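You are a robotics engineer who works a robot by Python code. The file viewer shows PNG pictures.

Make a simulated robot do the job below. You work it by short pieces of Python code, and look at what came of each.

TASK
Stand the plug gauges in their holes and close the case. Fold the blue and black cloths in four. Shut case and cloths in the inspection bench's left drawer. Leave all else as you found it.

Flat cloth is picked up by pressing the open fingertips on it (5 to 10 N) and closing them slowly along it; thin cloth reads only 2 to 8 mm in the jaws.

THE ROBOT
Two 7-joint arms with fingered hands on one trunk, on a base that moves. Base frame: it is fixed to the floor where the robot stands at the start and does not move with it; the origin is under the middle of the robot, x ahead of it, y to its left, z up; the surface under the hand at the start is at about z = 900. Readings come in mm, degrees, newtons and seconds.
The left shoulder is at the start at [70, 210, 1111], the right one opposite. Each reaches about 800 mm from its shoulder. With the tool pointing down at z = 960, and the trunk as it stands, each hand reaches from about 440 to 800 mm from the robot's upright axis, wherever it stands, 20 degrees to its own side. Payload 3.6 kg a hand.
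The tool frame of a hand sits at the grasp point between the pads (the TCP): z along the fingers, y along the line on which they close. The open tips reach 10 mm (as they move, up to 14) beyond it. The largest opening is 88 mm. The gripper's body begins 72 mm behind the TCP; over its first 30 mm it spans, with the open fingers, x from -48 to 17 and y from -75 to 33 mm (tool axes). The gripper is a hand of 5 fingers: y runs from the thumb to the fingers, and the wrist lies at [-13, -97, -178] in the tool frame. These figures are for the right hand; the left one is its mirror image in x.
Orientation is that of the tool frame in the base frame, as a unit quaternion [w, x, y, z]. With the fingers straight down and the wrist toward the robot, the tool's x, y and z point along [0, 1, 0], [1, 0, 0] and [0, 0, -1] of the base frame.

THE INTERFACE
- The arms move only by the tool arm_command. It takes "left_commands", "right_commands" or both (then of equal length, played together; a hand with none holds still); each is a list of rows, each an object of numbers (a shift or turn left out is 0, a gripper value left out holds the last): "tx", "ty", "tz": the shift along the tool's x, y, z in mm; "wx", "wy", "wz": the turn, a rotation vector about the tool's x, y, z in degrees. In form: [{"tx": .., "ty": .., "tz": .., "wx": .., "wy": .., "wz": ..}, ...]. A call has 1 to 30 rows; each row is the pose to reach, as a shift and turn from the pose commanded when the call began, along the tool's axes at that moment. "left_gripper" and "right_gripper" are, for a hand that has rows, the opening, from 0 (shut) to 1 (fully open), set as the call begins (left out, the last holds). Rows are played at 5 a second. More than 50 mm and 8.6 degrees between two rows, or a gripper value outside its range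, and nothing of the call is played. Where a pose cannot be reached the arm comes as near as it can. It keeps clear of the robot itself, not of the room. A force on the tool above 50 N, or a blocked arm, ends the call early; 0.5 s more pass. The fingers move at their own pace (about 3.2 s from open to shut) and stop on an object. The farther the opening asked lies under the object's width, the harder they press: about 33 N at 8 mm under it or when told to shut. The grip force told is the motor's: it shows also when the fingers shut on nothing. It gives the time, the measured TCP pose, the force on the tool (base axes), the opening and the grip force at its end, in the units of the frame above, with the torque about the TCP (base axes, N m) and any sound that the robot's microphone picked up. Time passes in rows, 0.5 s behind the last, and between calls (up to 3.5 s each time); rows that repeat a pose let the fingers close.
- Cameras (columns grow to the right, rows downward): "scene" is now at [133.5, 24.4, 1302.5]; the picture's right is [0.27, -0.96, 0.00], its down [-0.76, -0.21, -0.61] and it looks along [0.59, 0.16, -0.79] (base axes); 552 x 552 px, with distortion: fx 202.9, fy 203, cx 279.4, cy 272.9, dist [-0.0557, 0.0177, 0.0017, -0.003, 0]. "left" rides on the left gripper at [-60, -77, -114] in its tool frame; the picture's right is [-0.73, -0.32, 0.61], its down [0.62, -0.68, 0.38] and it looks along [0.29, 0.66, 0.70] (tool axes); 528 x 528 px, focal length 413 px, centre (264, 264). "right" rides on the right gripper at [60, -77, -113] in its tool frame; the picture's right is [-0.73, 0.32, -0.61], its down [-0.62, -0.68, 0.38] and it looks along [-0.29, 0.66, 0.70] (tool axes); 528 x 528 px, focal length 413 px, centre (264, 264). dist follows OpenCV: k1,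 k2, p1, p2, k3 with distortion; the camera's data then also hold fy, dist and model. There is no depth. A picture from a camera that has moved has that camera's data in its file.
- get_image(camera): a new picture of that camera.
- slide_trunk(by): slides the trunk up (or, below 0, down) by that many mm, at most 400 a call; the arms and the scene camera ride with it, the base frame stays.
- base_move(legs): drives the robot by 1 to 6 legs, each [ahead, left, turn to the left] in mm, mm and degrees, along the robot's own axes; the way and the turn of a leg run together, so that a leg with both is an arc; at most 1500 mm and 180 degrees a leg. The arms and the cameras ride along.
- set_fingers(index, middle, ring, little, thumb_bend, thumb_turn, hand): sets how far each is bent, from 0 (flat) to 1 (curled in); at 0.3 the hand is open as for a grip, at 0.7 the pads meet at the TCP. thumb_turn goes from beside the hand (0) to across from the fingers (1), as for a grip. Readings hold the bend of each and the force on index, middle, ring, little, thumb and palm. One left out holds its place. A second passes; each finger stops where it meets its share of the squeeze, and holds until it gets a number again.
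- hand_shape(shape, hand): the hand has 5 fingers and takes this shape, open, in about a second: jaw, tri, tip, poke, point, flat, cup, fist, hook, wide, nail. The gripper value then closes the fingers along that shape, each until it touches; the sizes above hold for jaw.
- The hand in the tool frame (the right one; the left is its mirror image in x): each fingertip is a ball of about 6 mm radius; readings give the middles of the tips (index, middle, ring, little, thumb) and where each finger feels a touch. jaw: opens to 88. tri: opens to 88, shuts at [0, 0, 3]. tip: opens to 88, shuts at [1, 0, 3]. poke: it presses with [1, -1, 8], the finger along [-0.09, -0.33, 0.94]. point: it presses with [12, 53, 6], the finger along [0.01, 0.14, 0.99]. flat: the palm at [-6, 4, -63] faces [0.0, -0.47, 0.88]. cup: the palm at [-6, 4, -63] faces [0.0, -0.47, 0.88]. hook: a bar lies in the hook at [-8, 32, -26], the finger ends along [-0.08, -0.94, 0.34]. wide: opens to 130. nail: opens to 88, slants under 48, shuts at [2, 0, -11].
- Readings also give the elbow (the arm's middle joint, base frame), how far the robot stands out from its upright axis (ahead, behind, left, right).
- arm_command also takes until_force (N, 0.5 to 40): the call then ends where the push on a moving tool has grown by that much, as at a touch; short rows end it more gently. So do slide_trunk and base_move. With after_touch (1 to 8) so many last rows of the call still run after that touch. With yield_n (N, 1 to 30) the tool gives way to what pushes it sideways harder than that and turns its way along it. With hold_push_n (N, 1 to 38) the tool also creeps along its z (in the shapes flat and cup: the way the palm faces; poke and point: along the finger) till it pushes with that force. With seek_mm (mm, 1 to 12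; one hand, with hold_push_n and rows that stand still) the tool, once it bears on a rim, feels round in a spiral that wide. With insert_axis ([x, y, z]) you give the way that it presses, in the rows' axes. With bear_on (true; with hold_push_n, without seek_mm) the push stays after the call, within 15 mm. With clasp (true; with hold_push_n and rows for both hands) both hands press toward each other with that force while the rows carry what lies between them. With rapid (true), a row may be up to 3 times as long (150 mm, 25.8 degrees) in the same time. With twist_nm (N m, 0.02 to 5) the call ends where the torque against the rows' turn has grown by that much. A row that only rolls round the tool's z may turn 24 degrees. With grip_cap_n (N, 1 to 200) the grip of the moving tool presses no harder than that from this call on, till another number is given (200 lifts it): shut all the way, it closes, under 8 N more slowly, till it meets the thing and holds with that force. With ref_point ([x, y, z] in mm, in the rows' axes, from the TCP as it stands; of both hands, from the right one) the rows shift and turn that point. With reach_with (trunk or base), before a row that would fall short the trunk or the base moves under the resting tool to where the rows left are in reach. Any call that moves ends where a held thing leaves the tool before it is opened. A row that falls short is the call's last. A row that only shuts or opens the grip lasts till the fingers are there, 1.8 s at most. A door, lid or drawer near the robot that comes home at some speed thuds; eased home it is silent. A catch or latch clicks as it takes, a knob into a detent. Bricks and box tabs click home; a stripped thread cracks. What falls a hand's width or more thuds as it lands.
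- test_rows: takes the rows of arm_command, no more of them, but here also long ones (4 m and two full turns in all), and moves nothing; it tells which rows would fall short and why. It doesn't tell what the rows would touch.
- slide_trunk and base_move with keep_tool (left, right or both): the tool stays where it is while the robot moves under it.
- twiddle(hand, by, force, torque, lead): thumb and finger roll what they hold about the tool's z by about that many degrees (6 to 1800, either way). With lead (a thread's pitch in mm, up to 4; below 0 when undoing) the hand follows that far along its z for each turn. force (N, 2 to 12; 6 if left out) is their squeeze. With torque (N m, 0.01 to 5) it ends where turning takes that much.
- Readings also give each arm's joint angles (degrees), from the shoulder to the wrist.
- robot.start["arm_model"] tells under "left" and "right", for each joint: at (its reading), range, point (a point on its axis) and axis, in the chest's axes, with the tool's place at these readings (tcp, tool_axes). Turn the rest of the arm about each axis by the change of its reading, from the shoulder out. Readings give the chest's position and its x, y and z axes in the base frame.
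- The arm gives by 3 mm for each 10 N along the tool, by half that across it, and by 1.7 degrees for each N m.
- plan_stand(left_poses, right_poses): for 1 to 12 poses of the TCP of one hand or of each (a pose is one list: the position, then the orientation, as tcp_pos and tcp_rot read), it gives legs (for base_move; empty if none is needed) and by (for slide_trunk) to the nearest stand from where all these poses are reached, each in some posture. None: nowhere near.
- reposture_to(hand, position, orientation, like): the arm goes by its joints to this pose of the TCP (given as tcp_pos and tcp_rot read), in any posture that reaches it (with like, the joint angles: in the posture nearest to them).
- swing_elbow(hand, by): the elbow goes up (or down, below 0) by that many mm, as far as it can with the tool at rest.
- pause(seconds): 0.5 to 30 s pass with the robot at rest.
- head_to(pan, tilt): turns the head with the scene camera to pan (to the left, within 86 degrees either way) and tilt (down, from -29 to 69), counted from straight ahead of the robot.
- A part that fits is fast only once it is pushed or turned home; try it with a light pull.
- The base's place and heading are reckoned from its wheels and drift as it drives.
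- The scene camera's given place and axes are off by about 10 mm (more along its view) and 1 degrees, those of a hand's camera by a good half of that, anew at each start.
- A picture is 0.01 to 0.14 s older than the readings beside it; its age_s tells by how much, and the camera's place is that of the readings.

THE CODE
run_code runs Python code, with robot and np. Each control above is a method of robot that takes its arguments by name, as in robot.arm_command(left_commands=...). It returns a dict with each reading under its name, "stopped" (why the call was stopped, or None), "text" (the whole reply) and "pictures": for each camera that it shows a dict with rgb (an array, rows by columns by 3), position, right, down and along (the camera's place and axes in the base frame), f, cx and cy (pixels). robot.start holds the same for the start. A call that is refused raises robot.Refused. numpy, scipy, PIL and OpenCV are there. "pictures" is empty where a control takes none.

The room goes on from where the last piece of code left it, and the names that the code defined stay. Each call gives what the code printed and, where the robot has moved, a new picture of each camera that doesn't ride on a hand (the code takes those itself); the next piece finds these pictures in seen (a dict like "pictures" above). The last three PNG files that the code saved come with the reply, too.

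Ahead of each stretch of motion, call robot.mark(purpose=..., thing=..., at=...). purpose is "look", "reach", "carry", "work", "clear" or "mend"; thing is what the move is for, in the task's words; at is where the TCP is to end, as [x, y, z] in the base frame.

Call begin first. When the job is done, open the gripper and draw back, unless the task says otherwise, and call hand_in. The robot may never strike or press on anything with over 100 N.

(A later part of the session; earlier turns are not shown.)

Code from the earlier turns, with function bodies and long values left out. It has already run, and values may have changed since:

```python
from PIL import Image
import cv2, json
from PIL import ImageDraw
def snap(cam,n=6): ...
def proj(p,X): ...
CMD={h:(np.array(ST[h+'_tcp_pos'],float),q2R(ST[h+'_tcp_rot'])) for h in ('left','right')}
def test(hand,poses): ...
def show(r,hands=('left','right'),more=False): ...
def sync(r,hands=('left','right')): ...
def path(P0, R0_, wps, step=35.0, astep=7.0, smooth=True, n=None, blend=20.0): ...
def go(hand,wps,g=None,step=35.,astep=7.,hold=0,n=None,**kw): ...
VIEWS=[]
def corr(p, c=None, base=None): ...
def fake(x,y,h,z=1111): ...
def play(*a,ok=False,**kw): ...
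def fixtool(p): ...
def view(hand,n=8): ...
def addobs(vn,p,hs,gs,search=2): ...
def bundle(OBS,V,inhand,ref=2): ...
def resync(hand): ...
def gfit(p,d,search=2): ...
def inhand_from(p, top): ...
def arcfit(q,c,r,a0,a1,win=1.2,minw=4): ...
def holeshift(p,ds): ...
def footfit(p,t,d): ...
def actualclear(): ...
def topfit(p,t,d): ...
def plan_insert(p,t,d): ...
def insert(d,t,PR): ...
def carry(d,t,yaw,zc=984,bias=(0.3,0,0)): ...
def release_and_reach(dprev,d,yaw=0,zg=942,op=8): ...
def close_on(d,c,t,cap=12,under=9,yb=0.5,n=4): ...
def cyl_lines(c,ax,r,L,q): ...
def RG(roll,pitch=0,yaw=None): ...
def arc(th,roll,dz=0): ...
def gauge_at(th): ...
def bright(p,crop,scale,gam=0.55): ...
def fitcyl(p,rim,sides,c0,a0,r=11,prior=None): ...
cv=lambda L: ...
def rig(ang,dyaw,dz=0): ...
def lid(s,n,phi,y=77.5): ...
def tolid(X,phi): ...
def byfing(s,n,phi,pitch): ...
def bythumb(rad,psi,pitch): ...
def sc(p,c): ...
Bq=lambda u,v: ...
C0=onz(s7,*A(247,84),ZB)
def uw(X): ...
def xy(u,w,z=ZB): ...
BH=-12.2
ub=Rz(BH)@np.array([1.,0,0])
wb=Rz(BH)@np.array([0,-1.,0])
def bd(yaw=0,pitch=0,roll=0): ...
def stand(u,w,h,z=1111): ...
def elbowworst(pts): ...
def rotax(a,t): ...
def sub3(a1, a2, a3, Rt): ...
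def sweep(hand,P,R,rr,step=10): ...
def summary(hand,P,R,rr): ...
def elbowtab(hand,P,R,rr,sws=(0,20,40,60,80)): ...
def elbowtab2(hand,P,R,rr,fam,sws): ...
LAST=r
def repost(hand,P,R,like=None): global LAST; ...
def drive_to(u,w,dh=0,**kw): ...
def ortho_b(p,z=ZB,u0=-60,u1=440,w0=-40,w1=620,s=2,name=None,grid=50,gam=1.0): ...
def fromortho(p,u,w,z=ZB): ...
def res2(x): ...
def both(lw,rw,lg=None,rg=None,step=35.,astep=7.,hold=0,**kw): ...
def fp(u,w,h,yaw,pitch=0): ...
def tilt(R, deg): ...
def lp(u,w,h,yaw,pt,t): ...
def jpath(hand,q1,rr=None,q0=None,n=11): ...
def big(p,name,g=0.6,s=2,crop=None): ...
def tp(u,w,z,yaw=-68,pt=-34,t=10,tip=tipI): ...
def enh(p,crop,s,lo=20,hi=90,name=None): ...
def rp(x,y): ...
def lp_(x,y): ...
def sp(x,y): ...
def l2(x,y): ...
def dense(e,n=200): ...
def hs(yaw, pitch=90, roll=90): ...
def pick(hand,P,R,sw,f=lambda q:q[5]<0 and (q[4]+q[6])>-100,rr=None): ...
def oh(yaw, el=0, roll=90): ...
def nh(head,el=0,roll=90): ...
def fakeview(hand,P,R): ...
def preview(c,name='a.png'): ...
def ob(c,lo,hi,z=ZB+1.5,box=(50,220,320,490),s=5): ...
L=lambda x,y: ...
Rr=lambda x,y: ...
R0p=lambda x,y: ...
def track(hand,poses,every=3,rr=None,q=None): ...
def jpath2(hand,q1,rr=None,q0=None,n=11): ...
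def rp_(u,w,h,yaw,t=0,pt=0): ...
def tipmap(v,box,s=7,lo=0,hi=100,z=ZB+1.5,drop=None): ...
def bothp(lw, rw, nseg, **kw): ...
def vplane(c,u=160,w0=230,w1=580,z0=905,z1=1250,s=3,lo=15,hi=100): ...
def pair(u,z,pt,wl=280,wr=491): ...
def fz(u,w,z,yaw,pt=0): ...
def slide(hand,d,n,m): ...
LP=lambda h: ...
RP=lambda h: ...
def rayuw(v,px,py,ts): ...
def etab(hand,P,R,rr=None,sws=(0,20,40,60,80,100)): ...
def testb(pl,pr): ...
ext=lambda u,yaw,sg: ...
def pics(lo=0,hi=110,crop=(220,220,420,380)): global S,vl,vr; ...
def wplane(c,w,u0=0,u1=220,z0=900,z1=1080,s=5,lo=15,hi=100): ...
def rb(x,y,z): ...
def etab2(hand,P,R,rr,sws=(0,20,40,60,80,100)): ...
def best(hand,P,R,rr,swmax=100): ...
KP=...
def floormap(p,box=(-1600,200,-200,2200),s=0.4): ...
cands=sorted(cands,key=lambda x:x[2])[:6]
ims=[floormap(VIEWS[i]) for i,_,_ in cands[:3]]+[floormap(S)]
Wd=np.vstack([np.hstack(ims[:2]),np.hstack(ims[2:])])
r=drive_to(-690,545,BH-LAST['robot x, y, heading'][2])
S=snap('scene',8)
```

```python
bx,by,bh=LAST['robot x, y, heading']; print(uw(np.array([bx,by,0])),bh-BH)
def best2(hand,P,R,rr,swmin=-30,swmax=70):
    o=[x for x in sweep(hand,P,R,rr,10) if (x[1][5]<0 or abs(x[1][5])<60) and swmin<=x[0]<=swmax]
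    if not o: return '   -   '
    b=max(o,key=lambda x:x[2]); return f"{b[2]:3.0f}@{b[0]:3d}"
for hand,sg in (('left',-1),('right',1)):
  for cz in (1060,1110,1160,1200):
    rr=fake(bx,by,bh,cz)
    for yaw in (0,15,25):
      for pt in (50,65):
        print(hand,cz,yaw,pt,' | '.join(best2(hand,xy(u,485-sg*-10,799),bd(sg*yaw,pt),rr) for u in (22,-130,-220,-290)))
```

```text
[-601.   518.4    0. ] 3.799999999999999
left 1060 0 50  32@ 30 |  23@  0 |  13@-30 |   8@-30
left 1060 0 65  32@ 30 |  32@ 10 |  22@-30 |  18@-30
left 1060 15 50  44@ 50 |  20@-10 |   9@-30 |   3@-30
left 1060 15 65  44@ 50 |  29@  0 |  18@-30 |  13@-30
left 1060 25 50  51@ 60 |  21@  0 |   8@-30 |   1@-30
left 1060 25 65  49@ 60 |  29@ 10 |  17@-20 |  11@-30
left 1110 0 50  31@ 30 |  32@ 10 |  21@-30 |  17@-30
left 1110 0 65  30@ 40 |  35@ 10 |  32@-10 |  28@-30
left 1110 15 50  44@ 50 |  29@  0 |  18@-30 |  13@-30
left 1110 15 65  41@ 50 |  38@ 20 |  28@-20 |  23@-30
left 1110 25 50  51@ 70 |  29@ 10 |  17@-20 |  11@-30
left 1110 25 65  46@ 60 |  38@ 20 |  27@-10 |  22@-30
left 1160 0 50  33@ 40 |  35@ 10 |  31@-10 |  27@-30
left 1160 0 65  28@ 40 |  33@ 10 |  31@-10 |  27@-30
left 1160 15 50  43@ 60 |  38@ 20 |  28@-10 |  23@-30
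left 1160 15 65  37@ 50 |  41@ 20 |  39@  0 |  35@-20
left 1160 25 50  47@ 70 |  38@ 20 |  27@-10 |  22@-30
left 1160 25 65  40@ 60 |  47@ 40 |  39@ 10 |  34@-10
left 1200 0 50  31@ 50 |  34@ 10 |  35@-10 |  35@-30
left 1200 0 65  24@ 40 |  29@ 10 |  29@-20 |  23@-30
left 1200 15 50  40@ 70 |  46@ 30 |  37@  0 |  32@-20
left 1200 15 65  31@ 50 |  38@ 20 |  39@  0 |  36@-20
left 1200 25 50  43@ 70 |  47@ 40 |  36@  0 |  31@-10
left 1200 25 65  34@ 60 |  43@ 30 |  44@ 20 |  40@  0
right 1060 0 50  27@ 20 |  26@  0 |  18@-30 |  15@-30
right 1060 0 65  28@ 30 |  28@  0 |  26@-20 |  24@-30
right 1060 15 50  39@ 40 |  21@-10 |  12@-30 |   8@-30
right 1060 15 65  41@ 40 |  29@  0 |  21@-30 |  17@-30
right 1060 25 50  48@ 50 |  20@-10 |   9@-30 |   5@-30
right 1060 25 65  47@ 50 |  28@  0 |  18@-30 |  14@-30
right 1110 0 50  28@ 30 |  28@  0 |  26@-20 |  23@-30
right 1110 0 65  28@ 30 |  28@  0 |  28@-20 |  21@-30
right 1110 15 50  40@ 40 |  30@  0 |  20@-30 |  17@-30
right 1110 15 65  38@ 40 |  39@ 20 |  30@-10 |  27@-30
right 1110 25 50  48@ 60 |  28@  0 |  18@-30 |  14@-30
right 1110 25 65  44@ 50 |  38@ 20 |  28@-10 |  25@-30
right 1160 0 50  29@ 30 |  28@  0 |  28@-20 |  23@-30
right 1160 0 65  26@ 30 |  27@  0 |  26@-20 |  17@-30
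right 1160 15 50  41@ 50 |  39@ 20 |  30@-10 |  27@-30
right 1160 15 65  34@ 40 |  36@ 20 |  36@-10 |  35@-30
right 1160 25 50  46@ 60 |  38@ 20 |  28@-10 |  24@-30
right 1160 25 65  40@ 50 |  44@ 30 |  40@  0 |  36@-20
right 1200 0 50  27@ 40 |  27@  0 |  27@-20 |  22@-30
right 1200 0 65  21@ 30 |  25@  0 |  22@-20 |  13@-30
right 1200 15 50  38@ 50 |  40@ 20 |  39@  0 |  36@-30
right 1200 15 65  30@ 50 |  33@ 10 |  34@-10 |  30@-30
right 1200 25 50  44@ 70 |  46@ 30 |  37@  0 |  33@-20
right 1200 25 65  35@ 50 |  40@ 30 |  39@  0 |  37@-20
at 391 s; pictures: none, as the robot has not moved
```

```python
rr=fake(bx,by,bh,1160)
for pt in (25,40,50):
    for u in (-40,-70): print('right',pt,u,etab2('right',xy(u,750,985),bd(28,pt),LAST),'|',etab2('right',xy(u,750,985),bd(28,pt),rr))
lw=[(xy(-120,530,992),bd(-45,30)),(xy(-65,495,995),bd(-12,73))]
rw=[(xy(-50,700,995),bd(50,28)),(xy(-45,750,990),bd(28,42))]
pl,pr=bothp(lw,rw,[7.5,7.5])
q=track('left',pl,3); track('right',pr,3)
print(testb(pl,pr))
track('left',[(xy(u,495,799),bd(-12,73)) for u in (-65,-20,22,-30,-80,-130,-180,-230,-290)],1,rr,q)
```

```text
right 25 -40  0:n 19 20:n 31 40:n 43 60:n 45 80:n 45 100:n 45 |    -     20:n  3 40:n 17 60:n 27 80:n 27 100:n 27
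right 25 -70  0:n 17 20:n 29 40:n 39 60:n 39 80:n 39 100:n 39 |    -     20:n  1 40:n 15 60:n 20 80:n 20 100:n 17
right 40 -40  0:n 24 20:n 38 40:n 49 60:n 49 80:n 16 100:n 21 |  0:n  7 20:n 22 40:n 25 60:n 25 80:n 25 100:n 25
right 40 -70  0:n 22 20:n 36 40:n 44 60:n 44 80:n 25 100:n 26 |  0:n  5 20:n 19 40:n 19 60:n 19 80:n 19 100:n 19
right 50 -40  0:n 24 20:n 37 40:n 40 60:p 55 80:p 55 100:n  7 |  0:n 18 20:n 26 40:n 26 60:n 26 80:n 26 100:n 26
right 50 -70  0:n 21 20:n 35 40:n 43 60:p 49 80:p 49 100:n 11 |  0:n 16 20:n 20 40:n 20 60:n 20 80:n 20 100:n 20
0 [-143.  570.  985.] [63, 16, -87, 87, 72, -53, -17] err 0.0 m 28 elb [-278.  234. 1218.]
3 [-133.  553.  988.] [52, 27, -81, 98, 52, -39, 1] err 0.0 m 42 elb [-320.  182. 1186.]
6 [-123.  536.  991.] [34, 31, -67, 104, 25, -29, 18] err 0.0 m 40 elb [-388.  166. 1133.]
9 [-105.  521.  993.] [11, 22, -46, 102, -3, -16, 24] err 0.0 m 42 elb [-474.  209. 1074.]
12 [-83. 507. 994.] [-4, 1, -24, 91, -20, 9, 17] err 0.0 m 24 elb [-537.  317. 1049.]
15 [-65. 495. 995.] [-2, -8, -18, 75, -1, 34, -7] err 0.0 m 15 elb [-520.  361. 1054.]
0 [-48. 638. 994.] [29, 37, -35, 86, 82, -54, -50] err 0.0 m 27 elb [-358.  892. 1145.]
3 [-49. 665. 994.] [23, 42, -32, 90, 87, -45, -50] err 0.0 m 36 elb [-386.  915. 1145.]
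6 [-50. 691. 995.] [15, 44, -25, 92, 90, -37, -52] err 0.0 m 44 elb [-416.  927. 1139.]
9 [-49. 713. 994.] [7, 43, -18, 94, 91, -30, -54] err 0.0 m 50 elb [-446.  926. 1128.]
12 [-47. 733. 992.] [0, 39, -12, 96, 92, -23, -58] err 0.0 m 48 elb [-474.  914. 1112.]
15 [-45. 750. 990.] [-5, 32, -5, 96, 93, -19, -64] err 0.0 m 48 elb [-495.  891. 1093.]
every row is in reach
left fingertips at the last pose, as now bent (base frame): [[454.0, 347.0, 1015.0], [459.0, 361.0, 1016.0], [462.0, 374.0, 1016.0], [459.0, 390.0, 1021.0], [442.0, 358.0, 973.0]]
right fingertips at the last pose, as now bent (base frame): [[429.0, 114.0, 1002.0], [432.0, 100.0, 1003.0], [384.0, 72.0, 1020.0], [382.0, 63.0, 1024.0], [397.0, 98.0, 973.0]]
0 [-65. 495. 799.] [-1, -7, -21, 74, 5, 35, -12] err 0.0 m 16 elb [-516.  348.  857.]
1 [-20. 495. 799.] [9, -6, -23, 63, 12, 37, -14] err 0.0 m 17 elb [-466.  343.  865.]
2 [ 22. 495. 799.] [19, -7, -26, 50, 18, 41, -15] err 0.0 m 16 elb [-415.  343.  883.]
3 [-30. 495. 799.] [9, -3, -29, 66, 21, 37, -20] err 0.0 m 20 elb [-470.  328.  862.]
4 [-80. 495. 799.] [0, 0, -31, 77, 24, 36, -25] err 0.0 m 23 elb [-518.  316.  854.]
5 [-130.  495.  799.] [-8, 3, -33, 85, 25, 37, -29] err 0.0 m 26 elb [-562.  305.  853.]
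6 [-180.  495.  799.] [-16, 6, -35, 92, 26, 40, -32] err 0.0 m 29 elb [-603.  293.  858.]
7 [-230.  495.  799.] [-22, 9, -37, 96, 27, 43, -34] err 0.0 m 32 elb [-639.  280.  869.]
8 [-290.  495.  799.] [-30, 12, -41, 100, 26, 49, -37] err 0.0 m 32 elb [-676.  264.  885.]
at 391 s; pictures: scene
```

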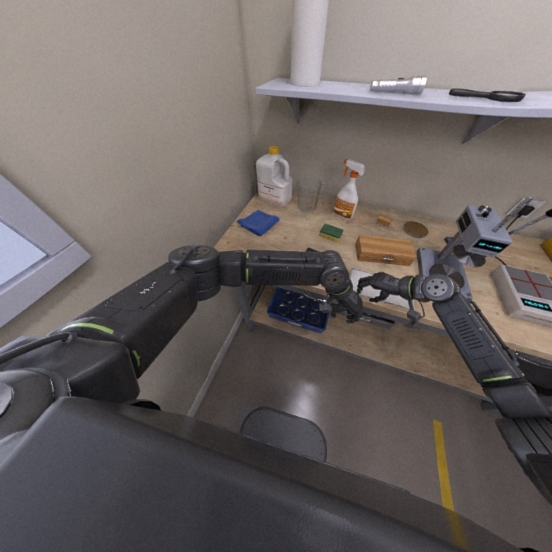

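```python
robot.mark(purpose='reach',thing="bench's left drawer",at=xy(-65,495,799).tolist())
r=play(left=pl,right=pr,lg=0.40,ok=True,more=True)
if not r['stopped']:
    dz=799-r['left_tcp_pos'][2]
    r=robot.slide_trunk(by=float(dz),keep_tool='right'); LAST=r; sync(r); show(r,more=True); print(r['chest position'])
vl=view('left',6); vr=view('right',4); S=snap('scene',8)
big(S,'s.png',0.55,2); big(vl,'l.png',0.5,2); big(vr,'r.png',0.5,2)
print(uw(CMD['left'][0]),uw(CMD['right'][0]),uw(r['left_elbow']),uw(r['right_elbow']))
```

```text
t 395.2 stopped: None
  left P [446.2 355.3 995. ] z [0.873, -0.393, -0.288] y [0.261, -0.123, 0.957] F [-6.0, -0.4, 1.7] gap 34.3 grip 0.0 ff [0.0, 0.1, 0.1, 0.0, 0.0, 0.0]
   q [1.4, -1.1, -28.2, 74.7, 19.5, 35.9, -20.7] elbow [48.0, 615.0, 1051.0] tips [[-4.6, 22.6, 3.5], [9.4, 24.8, 3.3], [23.3, 24.5, 0.0], [36.6, 26.8, -10.1], [-0.6, -24.4, 1.2]] bend [0.54, 0.54, 0.54, 0.54, 0.55, 1.0] T [0.15, 0.45, 0.46]
  right P [412.4 102.  990.2] z [0.642, 0.179, -0.745] y [0.717, 0.203, 0.667] F [-0.2, -1.2, 1.5] gap 32.5 grip 0.1 ff [0.0, 0.0, 0.0, 0.0, 0.0, 0.0]
   q [-4.6, 33.0, -5.3, 95.9, 93.3, -18.4, -63.3] elbow [-59.0, 59.0, 1096.0] tips [[6.8, 21.4, 3.6], [-7.0, 22.5, 3.3], [-20.9, -5.5, -45.4], [-30.6, -7.5, -51.3], [-0.4, -23.6, 2.0]] bend [0.55, 0.55, 0.95, 0.97, 0.55, 1.0] T [0.02, 0.23, 0.17]
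  extra {"left joints allow a turn about the tool's z of": [240.0, -20.0], "right joints allow a turn about the tool's z of": [0.0, -280.0], 'stops so far': 1}
t 398.7 stopped: None
  left P [446.3 355.1 799.8] z [0.873, -0.393, -0.29] y [0.263, -0.121, 0.957] F [-5.8, -0.2, 2.0] gap 34.3 grip 0.1 ff [0.0, 0.1, 0.1, 0.0, 0.0, 0.0]
   q [1.3, -1.3, -27.9, 75.0, 19.0, 35.6, -20.5] elbow [47.0, 614.0, 854.0] tips [[-4.6, 22.6, 3.5], [9.4, 24.8, 3.3], [23.3, 24.5, 0.0], [36.6, 26.8, -10.1], [-0.6, -24.4, 1.2]] bend [0.54, 0.54, 0.54, 0.54, 0.55, 1.0] T [0.19, 0.44, 0.43]
  right P [411.8 102.  990.4] z [0.642, 0.179, -0.745] y [0.717, 0.203, 0.667] F [0.1, -0.9, 1.6] gap 32.5 grip 0.1 ff [0.1, 0.0, 0.0, 0.1, 0.0, 0.1]
   q [3.2, 39.8, 6.7, 121.3, 56.6, -42.2, -8.8] elbow [-31.0, 20.0, 928.0] tips [[6.8, 21.4, 3.6], [-7.0, 22.5, 3.3], [-20.9, -5.5, -45.4], [-30.6, -7.5, -51.3], [-0.4, -23.6, 2.0]] bend [0.55, 0.55, 0.95, 0.97, 0.55, 1.0] T [0.01, 0.25, 0.17]
  extra {'stops so far': 1}
[-80.2, 439.8, 1160.0]
[-65.4 495.4 799.8] [-45.6 750.1 990.4] [-510.4  326.7  854. ] [-461.1  923.8  928. ]
at 399 s; pictures: scene, s.png, l.png, r.png
```

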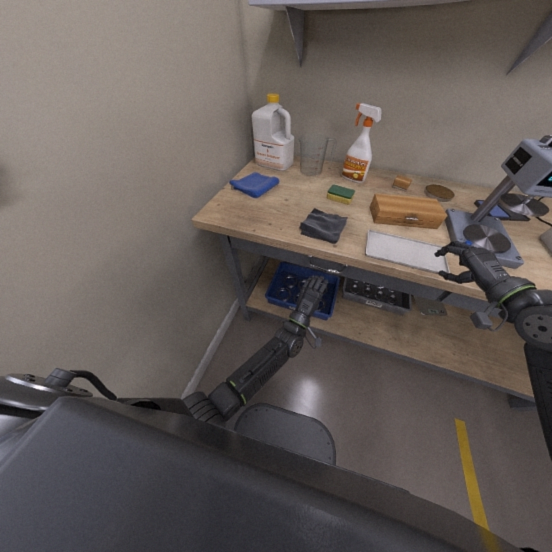

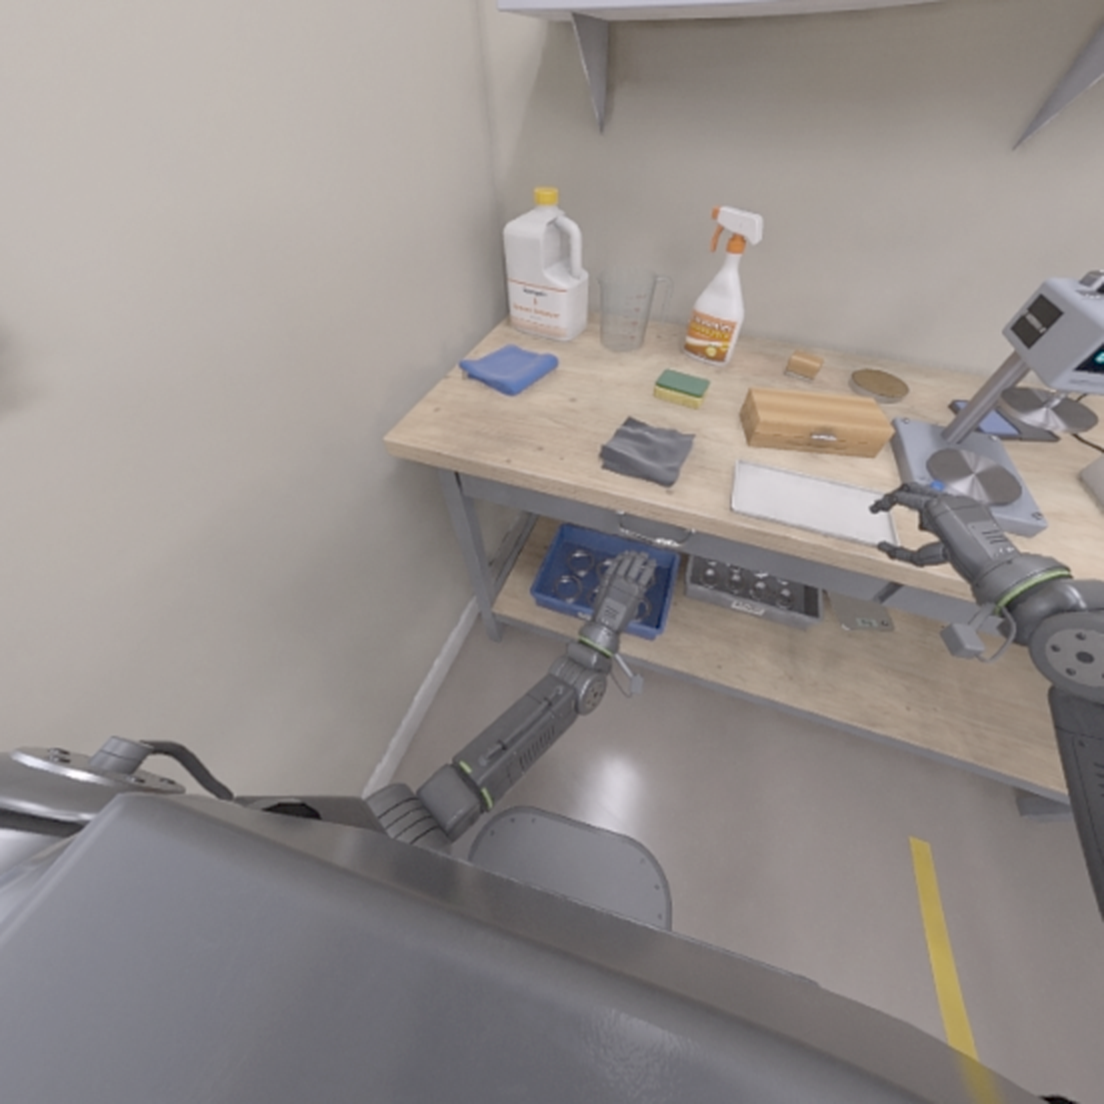

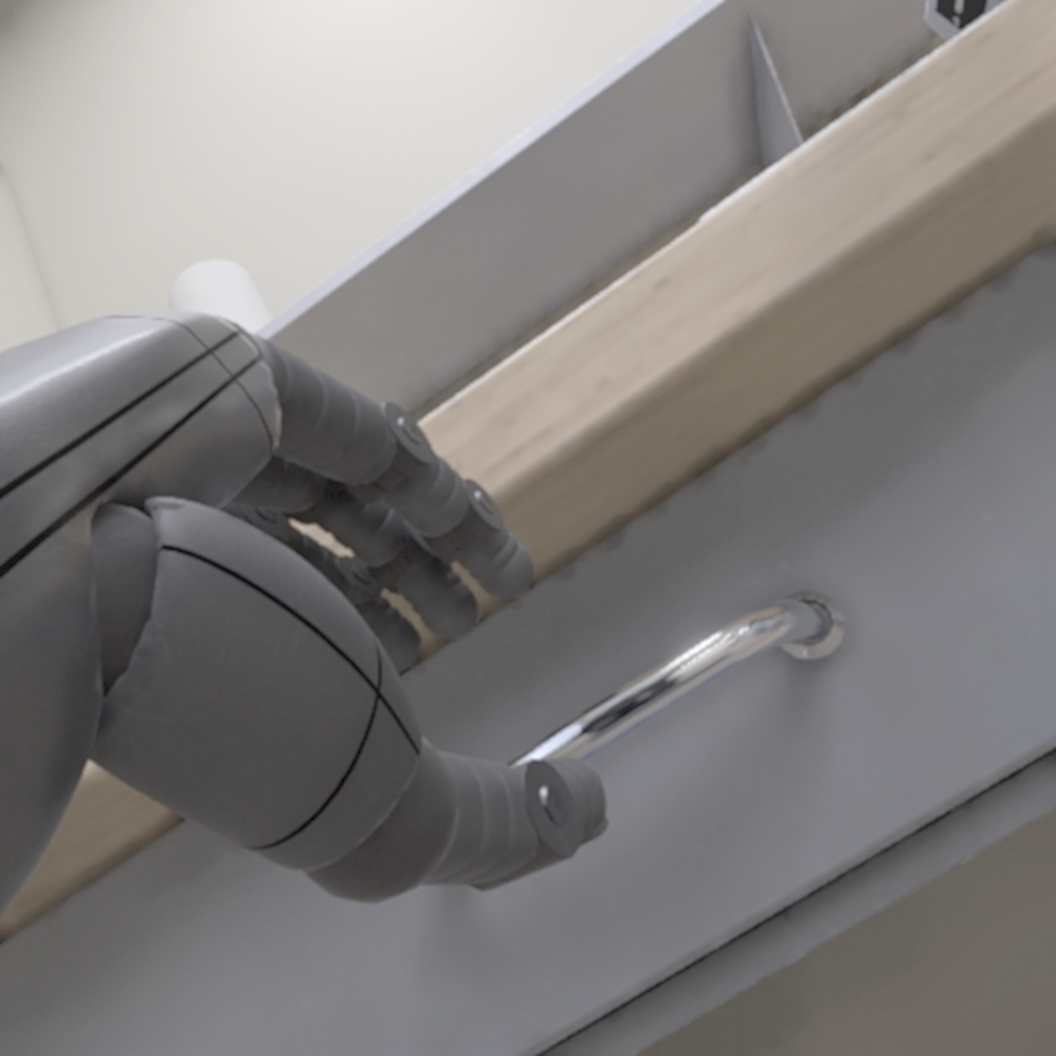

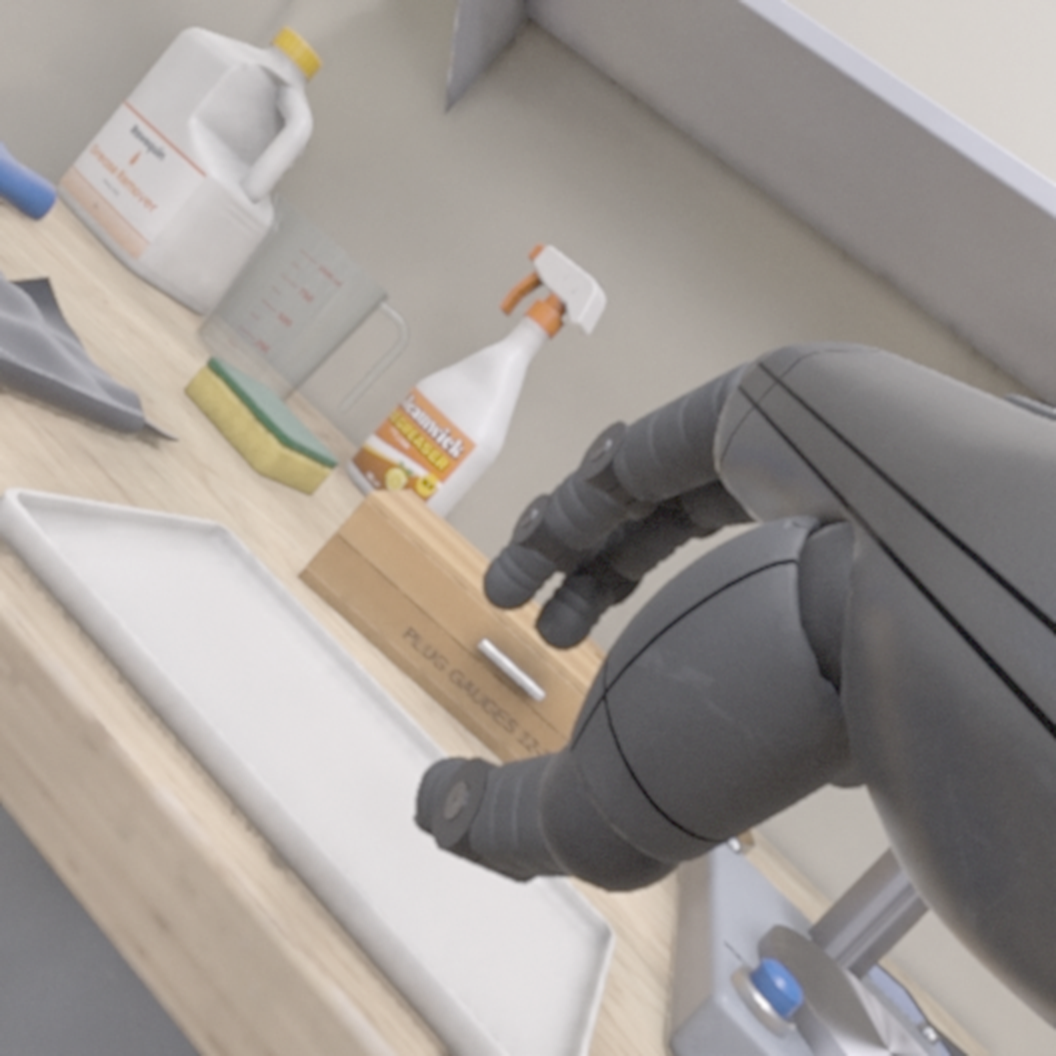

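```python
def overlay(p,lines,name,s=2,g=0.55,crop=None,raw=False):
    c=p if raw else corr(p); im=Image.fromarray((255*(p['rgb']/255.)**g).astype(np.uint8)); x0,y0=(crop[0],crop[1]) if crop else (0,0)
    if crop: im=im.crop(crop)
    im=im.resize((int(im.width*s),int(im.height*s)),Image.LANCZOS); d=ImageDraw.Draw(im)
    for pts,col in lines:
        Q=[]
        for a,b in zip(pts[:-1],pts[1:]):
            for t in np.linspace(0,1,12): Q.append(xy(*(np.array(a,float)*(1-t)+np.array(b,float)*t)))
        Q=np.array(Q); ok=((Q-c['position'])@np.asarray(c['along']))>20
        uv=proj(c,Q[ok]); d.line([((x-x0)*s,(y-y0)*s) for x,y in uv],fill=col,width=1)
    if name: im.save(name)
    return im
HL=[([(47,420,799),(28,424,799),(17,441,799),(12,485,799),(16,531,799),(28,546,799),(47,550,799)],(255,0,0)),([(-8,300,904.5),(-8,800,904.5)],(0,255,0)),([(-8,300,864),(-8,800,864)],(0,255,255)),([(47,300,864),(47,800,864)],(255,255,0)),([(47,300,745),(47,800,745)],(255,0,255))]
overlay(vl,HL,'l.png'); overlay(S,HL,'s.png',7,crop=(270,220,410,320)); overlay(vr,HL,'r.png',1.5)
print(rayuw(vl,812/2,626/2,[200,210,220,230,240,250]))
```

```text
[array([ -8., 549., 788.]), array([  2., 550., 790.]), array([ 12., 551., 792.]), array([ 21., 552., 793.]), array([ 31., 553., 795.]), array([ 41., 554., 796.])]
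at 399 s; pictures: l.png, s.png, r.png
```

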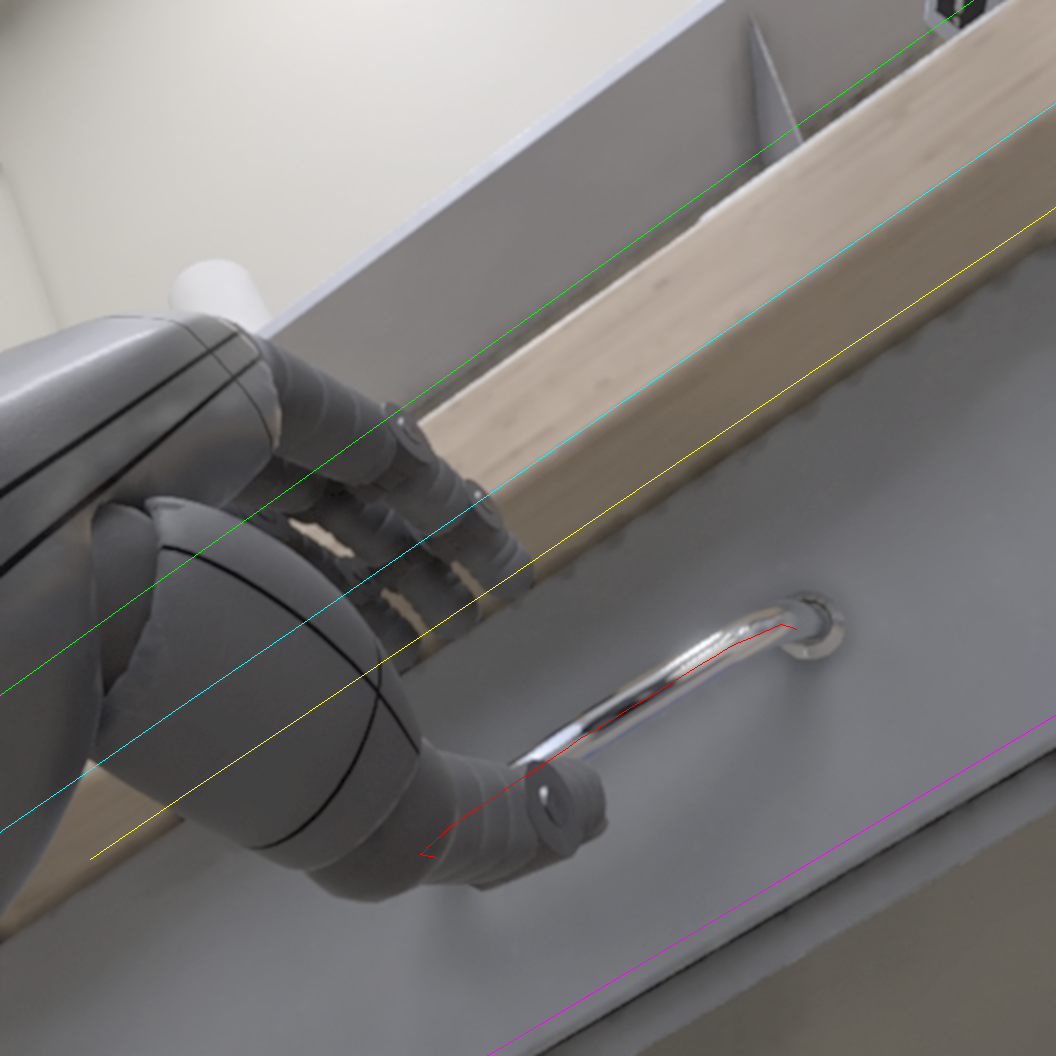

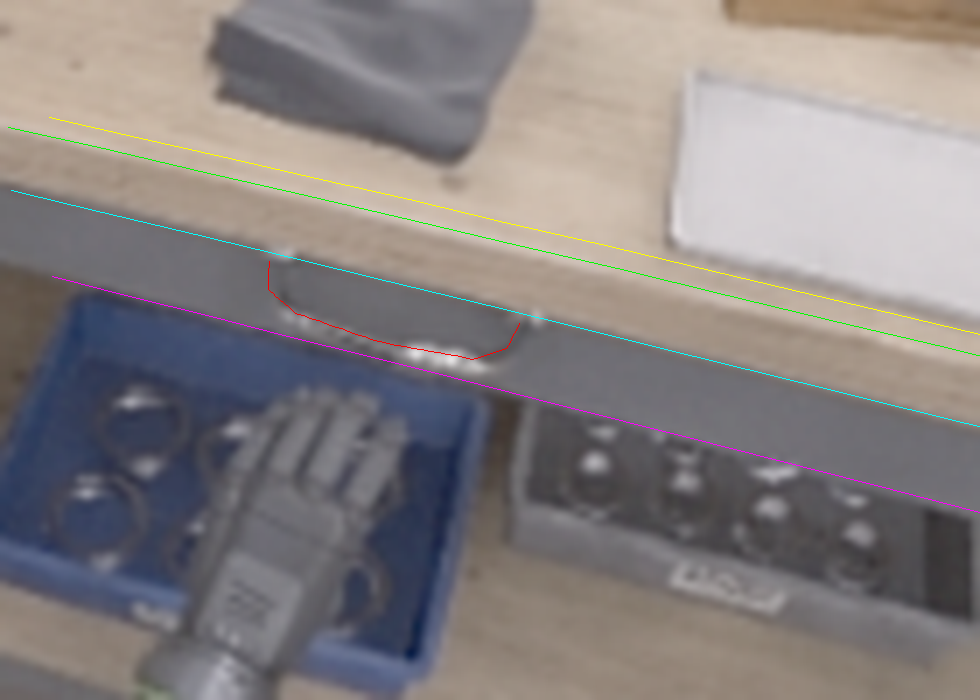

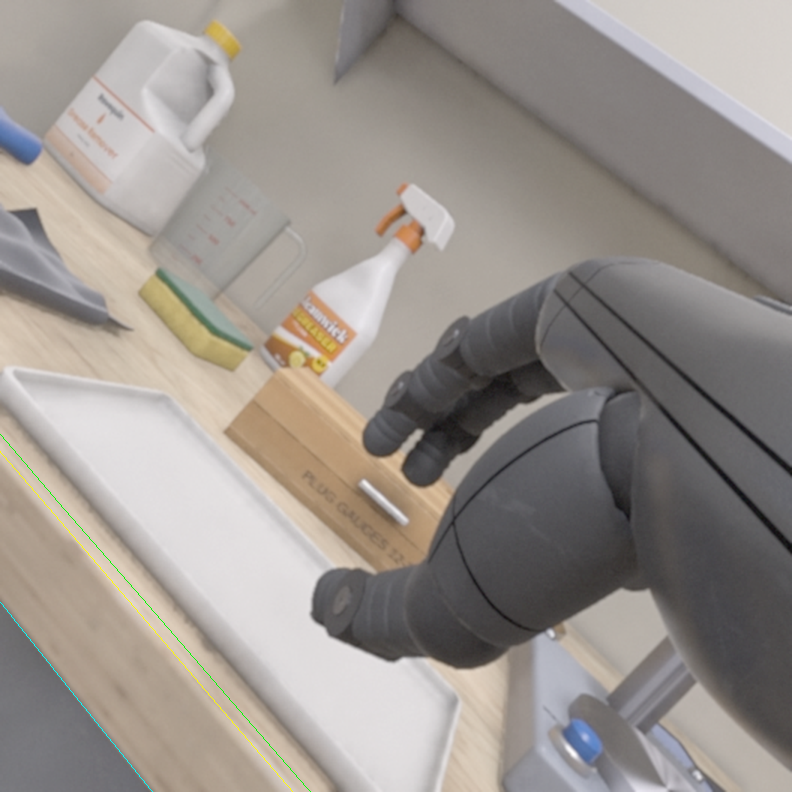

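```python
robot.mark(purpose='reach',thing="bench's left drawer",at=xy(21,499,798).tolist())
r=go('left',[(xy(21,499,798),bd(-12,74))],step=20,ok=True,more=True)
vl=view('left',6); overlay(vl,HL,'l.png')
F0=np.array(r['left_contact_force'])
```

```text
t 400.5 stopped: None
  left P [530.1 334.7 797.3] z [0.877, -0.39, -0.28] y [0.257, -0.11, 0.96] F [-6.2, -0.7, 1.8] gap 34.3 grip 0.0 ff [0.1, 0.0, 0.0, 0.1, 0.1, 0.0]
   q [22.6, -1.6, -39.4, 49.4, 36.4, 45.4, -22.2] elbow [151.0, 592.0, 887.0] tips [[-4.6, 22.6, 3.5], [9.4, 24.8, 3.3], [23.3, 24.5, 0.0], [36.6, 26.8, -10.1], [-0.6, -24.4, 1.2]] bend [0.54, 0.54, 0.54, 0.54, 0.55, 1.0] T [0.13, 0.44, 0.49]
  extra {"left joints allow a turn about the tool's z of": [260.0, -20.0], 'stops so far': 1}
at 400 s; pictures: scene, l.png
```

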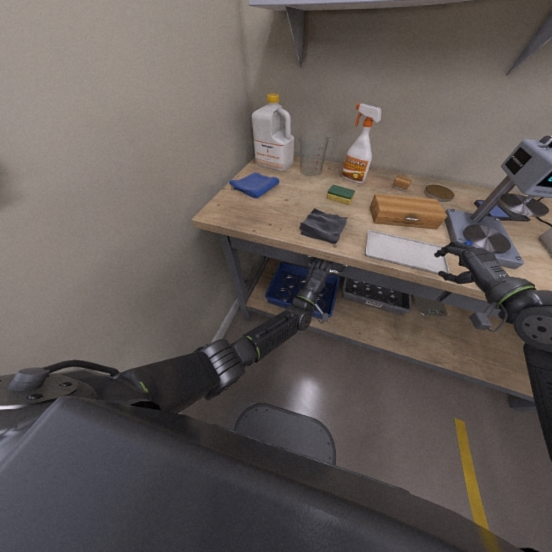

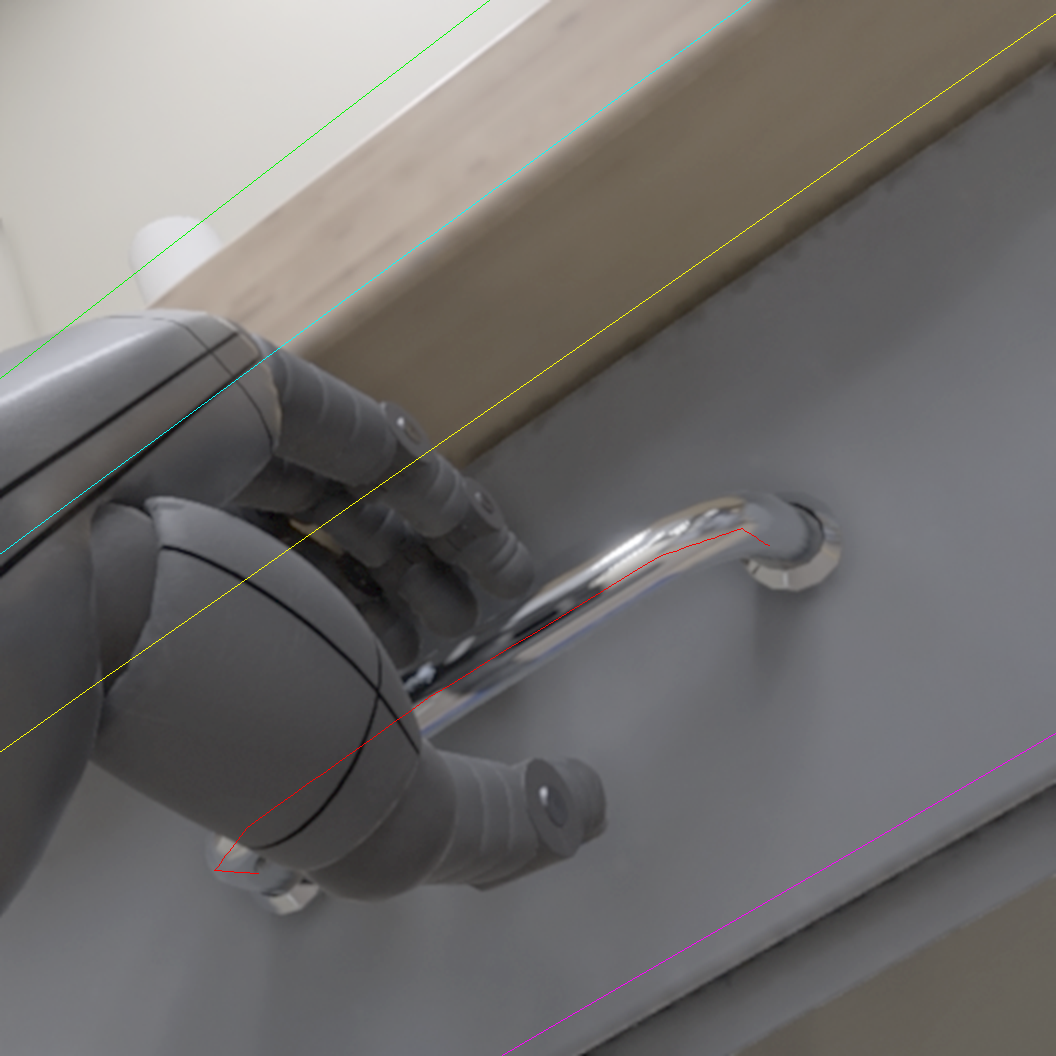

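```python
robot.mark(purpose='work',thing="bench's left drawer",at=xy(-285,499,798).tolist())
r=play(left=[CMD['left']],lg=0,grip_cap_n=28,ok=True,more=True)
r=go('left',[(xy(-4,499,798),bd(-12,74))],n=5,until_force=22,ok=True,more=True)
vl=view('left',4); overlay(vl,HL,'l.png',1.5); print(uw(r['left_tcp_pos']))
```

```text
NOTE left off by [ 1.7  1.  -2.6]
t 402.6 stopped: None
  left P [531.7 334.3 795.4] z [0.876, -0.391, -0.281] y [0.257, -0.113, 0.96] F [-2.1, -0.7, 2.0] gap 0.0 grip 28.1 ff [10.4, 0.0, 0.0, 5.4, 29.8, 0.1]
   q [22.8, -1.7, -39.4, 48.9, 36.3, 45.5, -22.1] elbow [151.9, 592.0, 887.0] tips [[-4.9, 2.7, 3.1], [10.0, -1.9, -0.8], [23.4, -2.5, 0.9], [37.0, 3.7, -8.9], [-0.6, -2.9, 1.2]] bend [0.71, 0.73, 0.72, 0.71, 0.7, 1.0] T [0.29, 0.33, 0.26]
  extra {'left_mean force': [-5.65, -0.79, 2.17], 'left_touch': [[-6.5, 4.8, -10.1], None, None, [37.6, 3.2, -14.3], [-0.7, -4.0, -6.2]], 'right_mean force': [0.08, -0.89, 1.58], "left joints allow a turn about the tool's z of": [260.0, -20.0], 'stops so far': 1}
  NOTE left off by [ 2.2  0.8 -2.2]
t 404.2 stopped: None
  left P [507.7 339.4 795.8] z [0.876, -0.393, -0.281] y [0.258, -0.112, 0.96] F [0.3, -0.3, 1.7] gap 0.0 grip 28.3 ff [15.7, 0.1, 0.0, 4.7, 29.4, 0.1]
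   q [17.4, 0.2, -38.7, 57.1, 36.3, 43.5, -24.8] elbow [128.0, 606.0, 875.0] tips [[-5.3, 3.0, 3.8], [8.9, -3.1, -0.9], [23.4, -2.5, 0.9], [35.3, 4.5, -9.4], [-0.1, -3.5, 1.3]] bend [0.7, 0.74, 0.72, 0.71, 0.7, 1.0] T [0.17, 0.35, 0.29]
  extra {'left_touch': [[-6.0, 4.8, -9.6], None, None, [37.1, 2.8, -15.0], [-0.9, -4.8, -7.0]], "left joints allow a turn about the tool's z of": [250.0, -20.0], 'stops so far': 1}
[ -2.1 497.8 795.8]
at 404 s; pictures: scene, l.png
```

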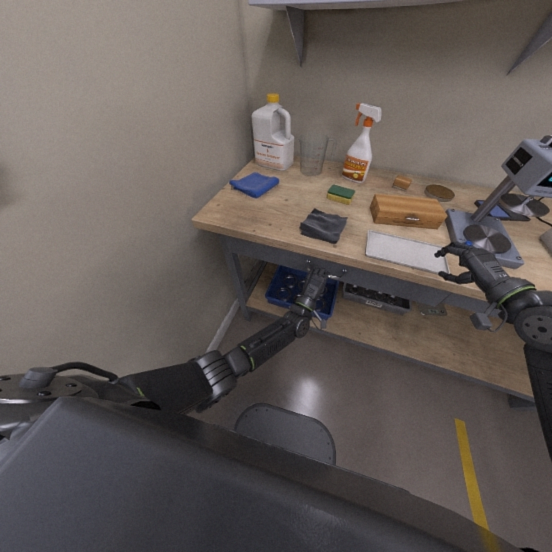

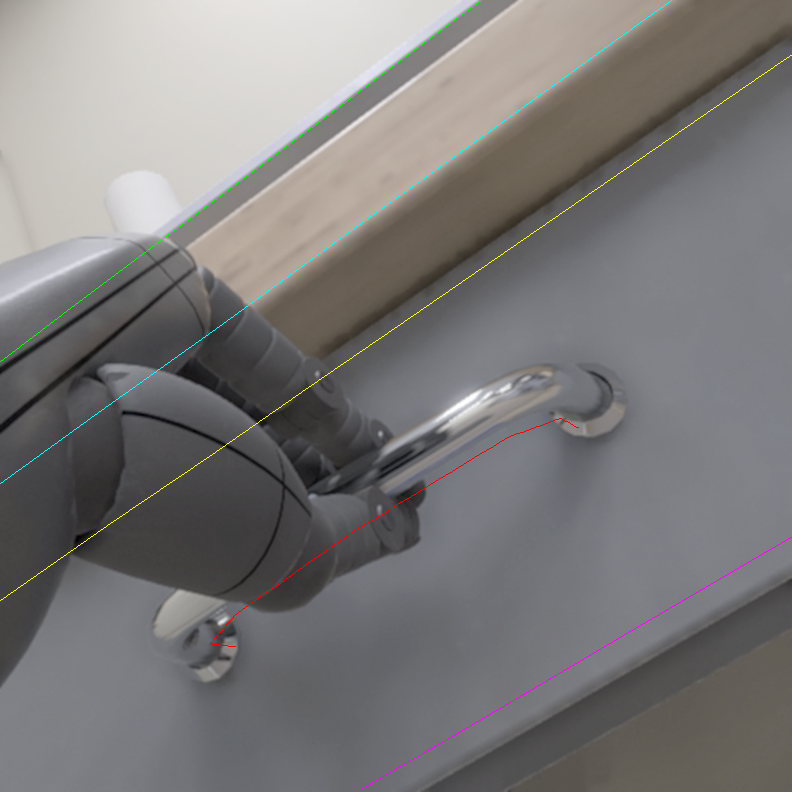

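```python
ps=path(*CMD['left'],[(xy(-205,499,798),bd(-12,74))],22)
t=test('left',ps+[(xy(u,499,798),bd(-12,74)) for u in (-240,-270,-295)]); print(t[:300])
if t.startswith('every'):
    r=play(left=ps,ok=True,more=True)
    print(uw(r['left_tcp_pos']),uw(r['left_elbow']))
S=snap('scene',8); big(S,'s.png',0.55,4,(180,160,480,400))
```

```text
every row is in reach
left fingertips at the last pose, as now bent (base frame): [[224.0, 394.0, 800.0], [223.0, 409.0, 795.0], [231.0, 421.0, 796.0], [228.0, 437.0, 804.0], [221.0, 400.0, 794.0]]
  NOTE left off by [ 2.9  1.2 -1.9]
t 406.9 stopped: None
  left P [312.  382.3 796.1] z [0.876, -0.392, -0.281] y [0.259, -0.111, 0.96] F [1.1, 3.0, 2.1] gap 0.0 grip 28.2 ff [13.0, 0.0, 0.1, 4.4, 30.7, 0.0]
   q [-15.7, 10.6, -40.5, 92.9, 33.8, 45.1, -37.3] elbow [-37.0, 686.0, 861.0] tips [[-5.7, 1.8, 3.4], [8.9, -3.1, -0.9], [23.4, -2.5, 0.9], [36.3, 2.9, -9.5], [-0.1, -3.5, 1.3]] bend [0.71, 0.74, 0.72, 0.71, 0.7, 1.0] T [0.17, 0.38, 0.28]
  extra {'left_touch': [[-6.1, 5.4, -9.5], None, None, [36.6, 1.7, -14.8], [-0.1, -4.7, -7.1]], "left joints allow a turn about the tool's z of": [170.0, -50.0], 'stops so far': 1}
[-202.4  497.2  796.1] [-607.7  274.1  861. ]
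at 407 s; pictures: scene, s.png
```

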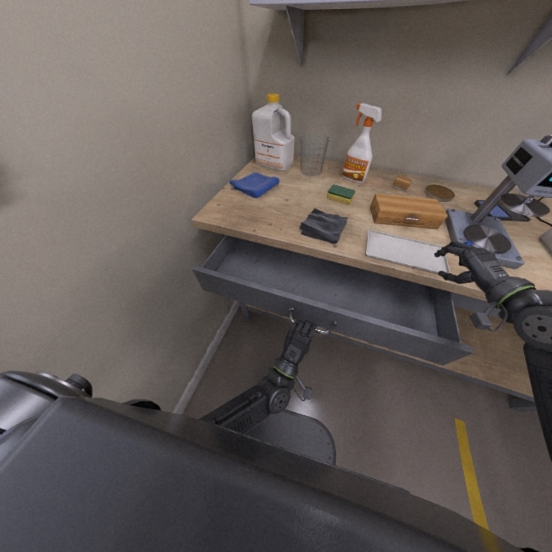

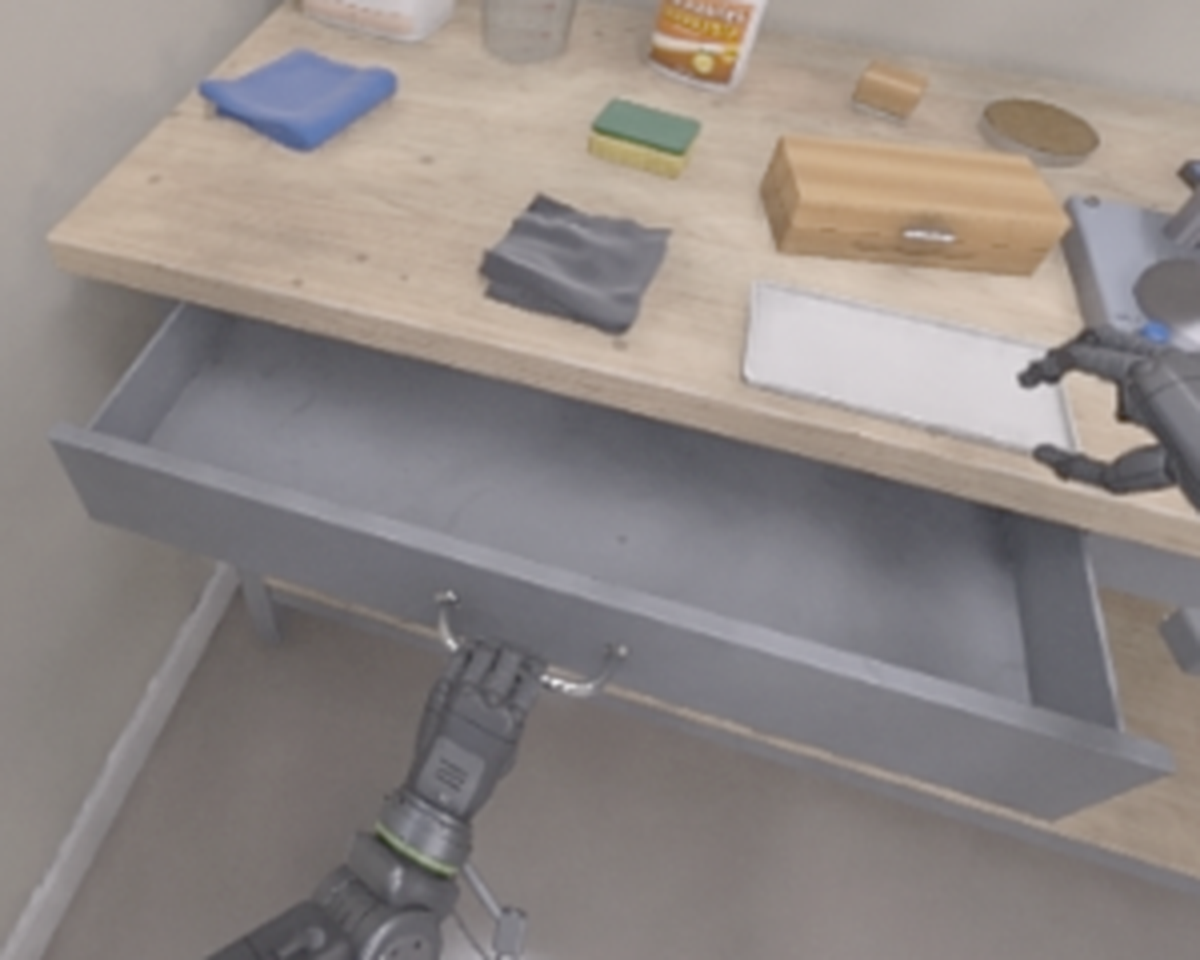

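```python
r=go('left',[(xy(-302,499,798),bd(-12,74))],n=8,until_force=14,ok=True,more=True)
print(uw(r['left_tcp_pos']),uw(r['left_elbow']))
S=snap('scene',10); big(S,'s.png',0.55,3.5,(160,160,520,430)); SD=S
```

```text
NOTE left off by [ 2.9  1.5 -1.6]
t 411.4 stopped: None
  left P [217.2 403.1 796.4] z [0.876, -0.392, -0.279] y [0.257, -0.108, 0.96] F [1.5, 4.1, 2.2] gap 0.0 grip 28.4 ff [12.8, 0.0, 0.0, 4.7, 30.4, 0.1]
   q [-28.6, 15.0, -43.6, 99.1, 29.3, 53.2, -39.1] elbow [-98.0, 717.0, 886.0] tips [[-5.7, 1.8, 3.4], [8.9, -3.1, -0.9], [23.4, -2.5, 0.9], [37.0, 3.7, -10.9], [-0.9, -4.5, 0.7]] bend [0.71, 0.74, 0.72, 0.71, 0.7, 1.0] T [0.2, 0.36, 0.17]
  extra {'left_touch': [[-6.5, 3.7, -9.9], None, None, [37.2, 1.9, -14.5], [-0.2, -4.5, -6.7]], "left joints allow a turn about the tool's z of": [220.0, -40.0], 'stops so far': 1}
[-299.5  496.9  796.4] [-673.9  256.7  886. ]
at 412 s; pictures: scene, s.png
```

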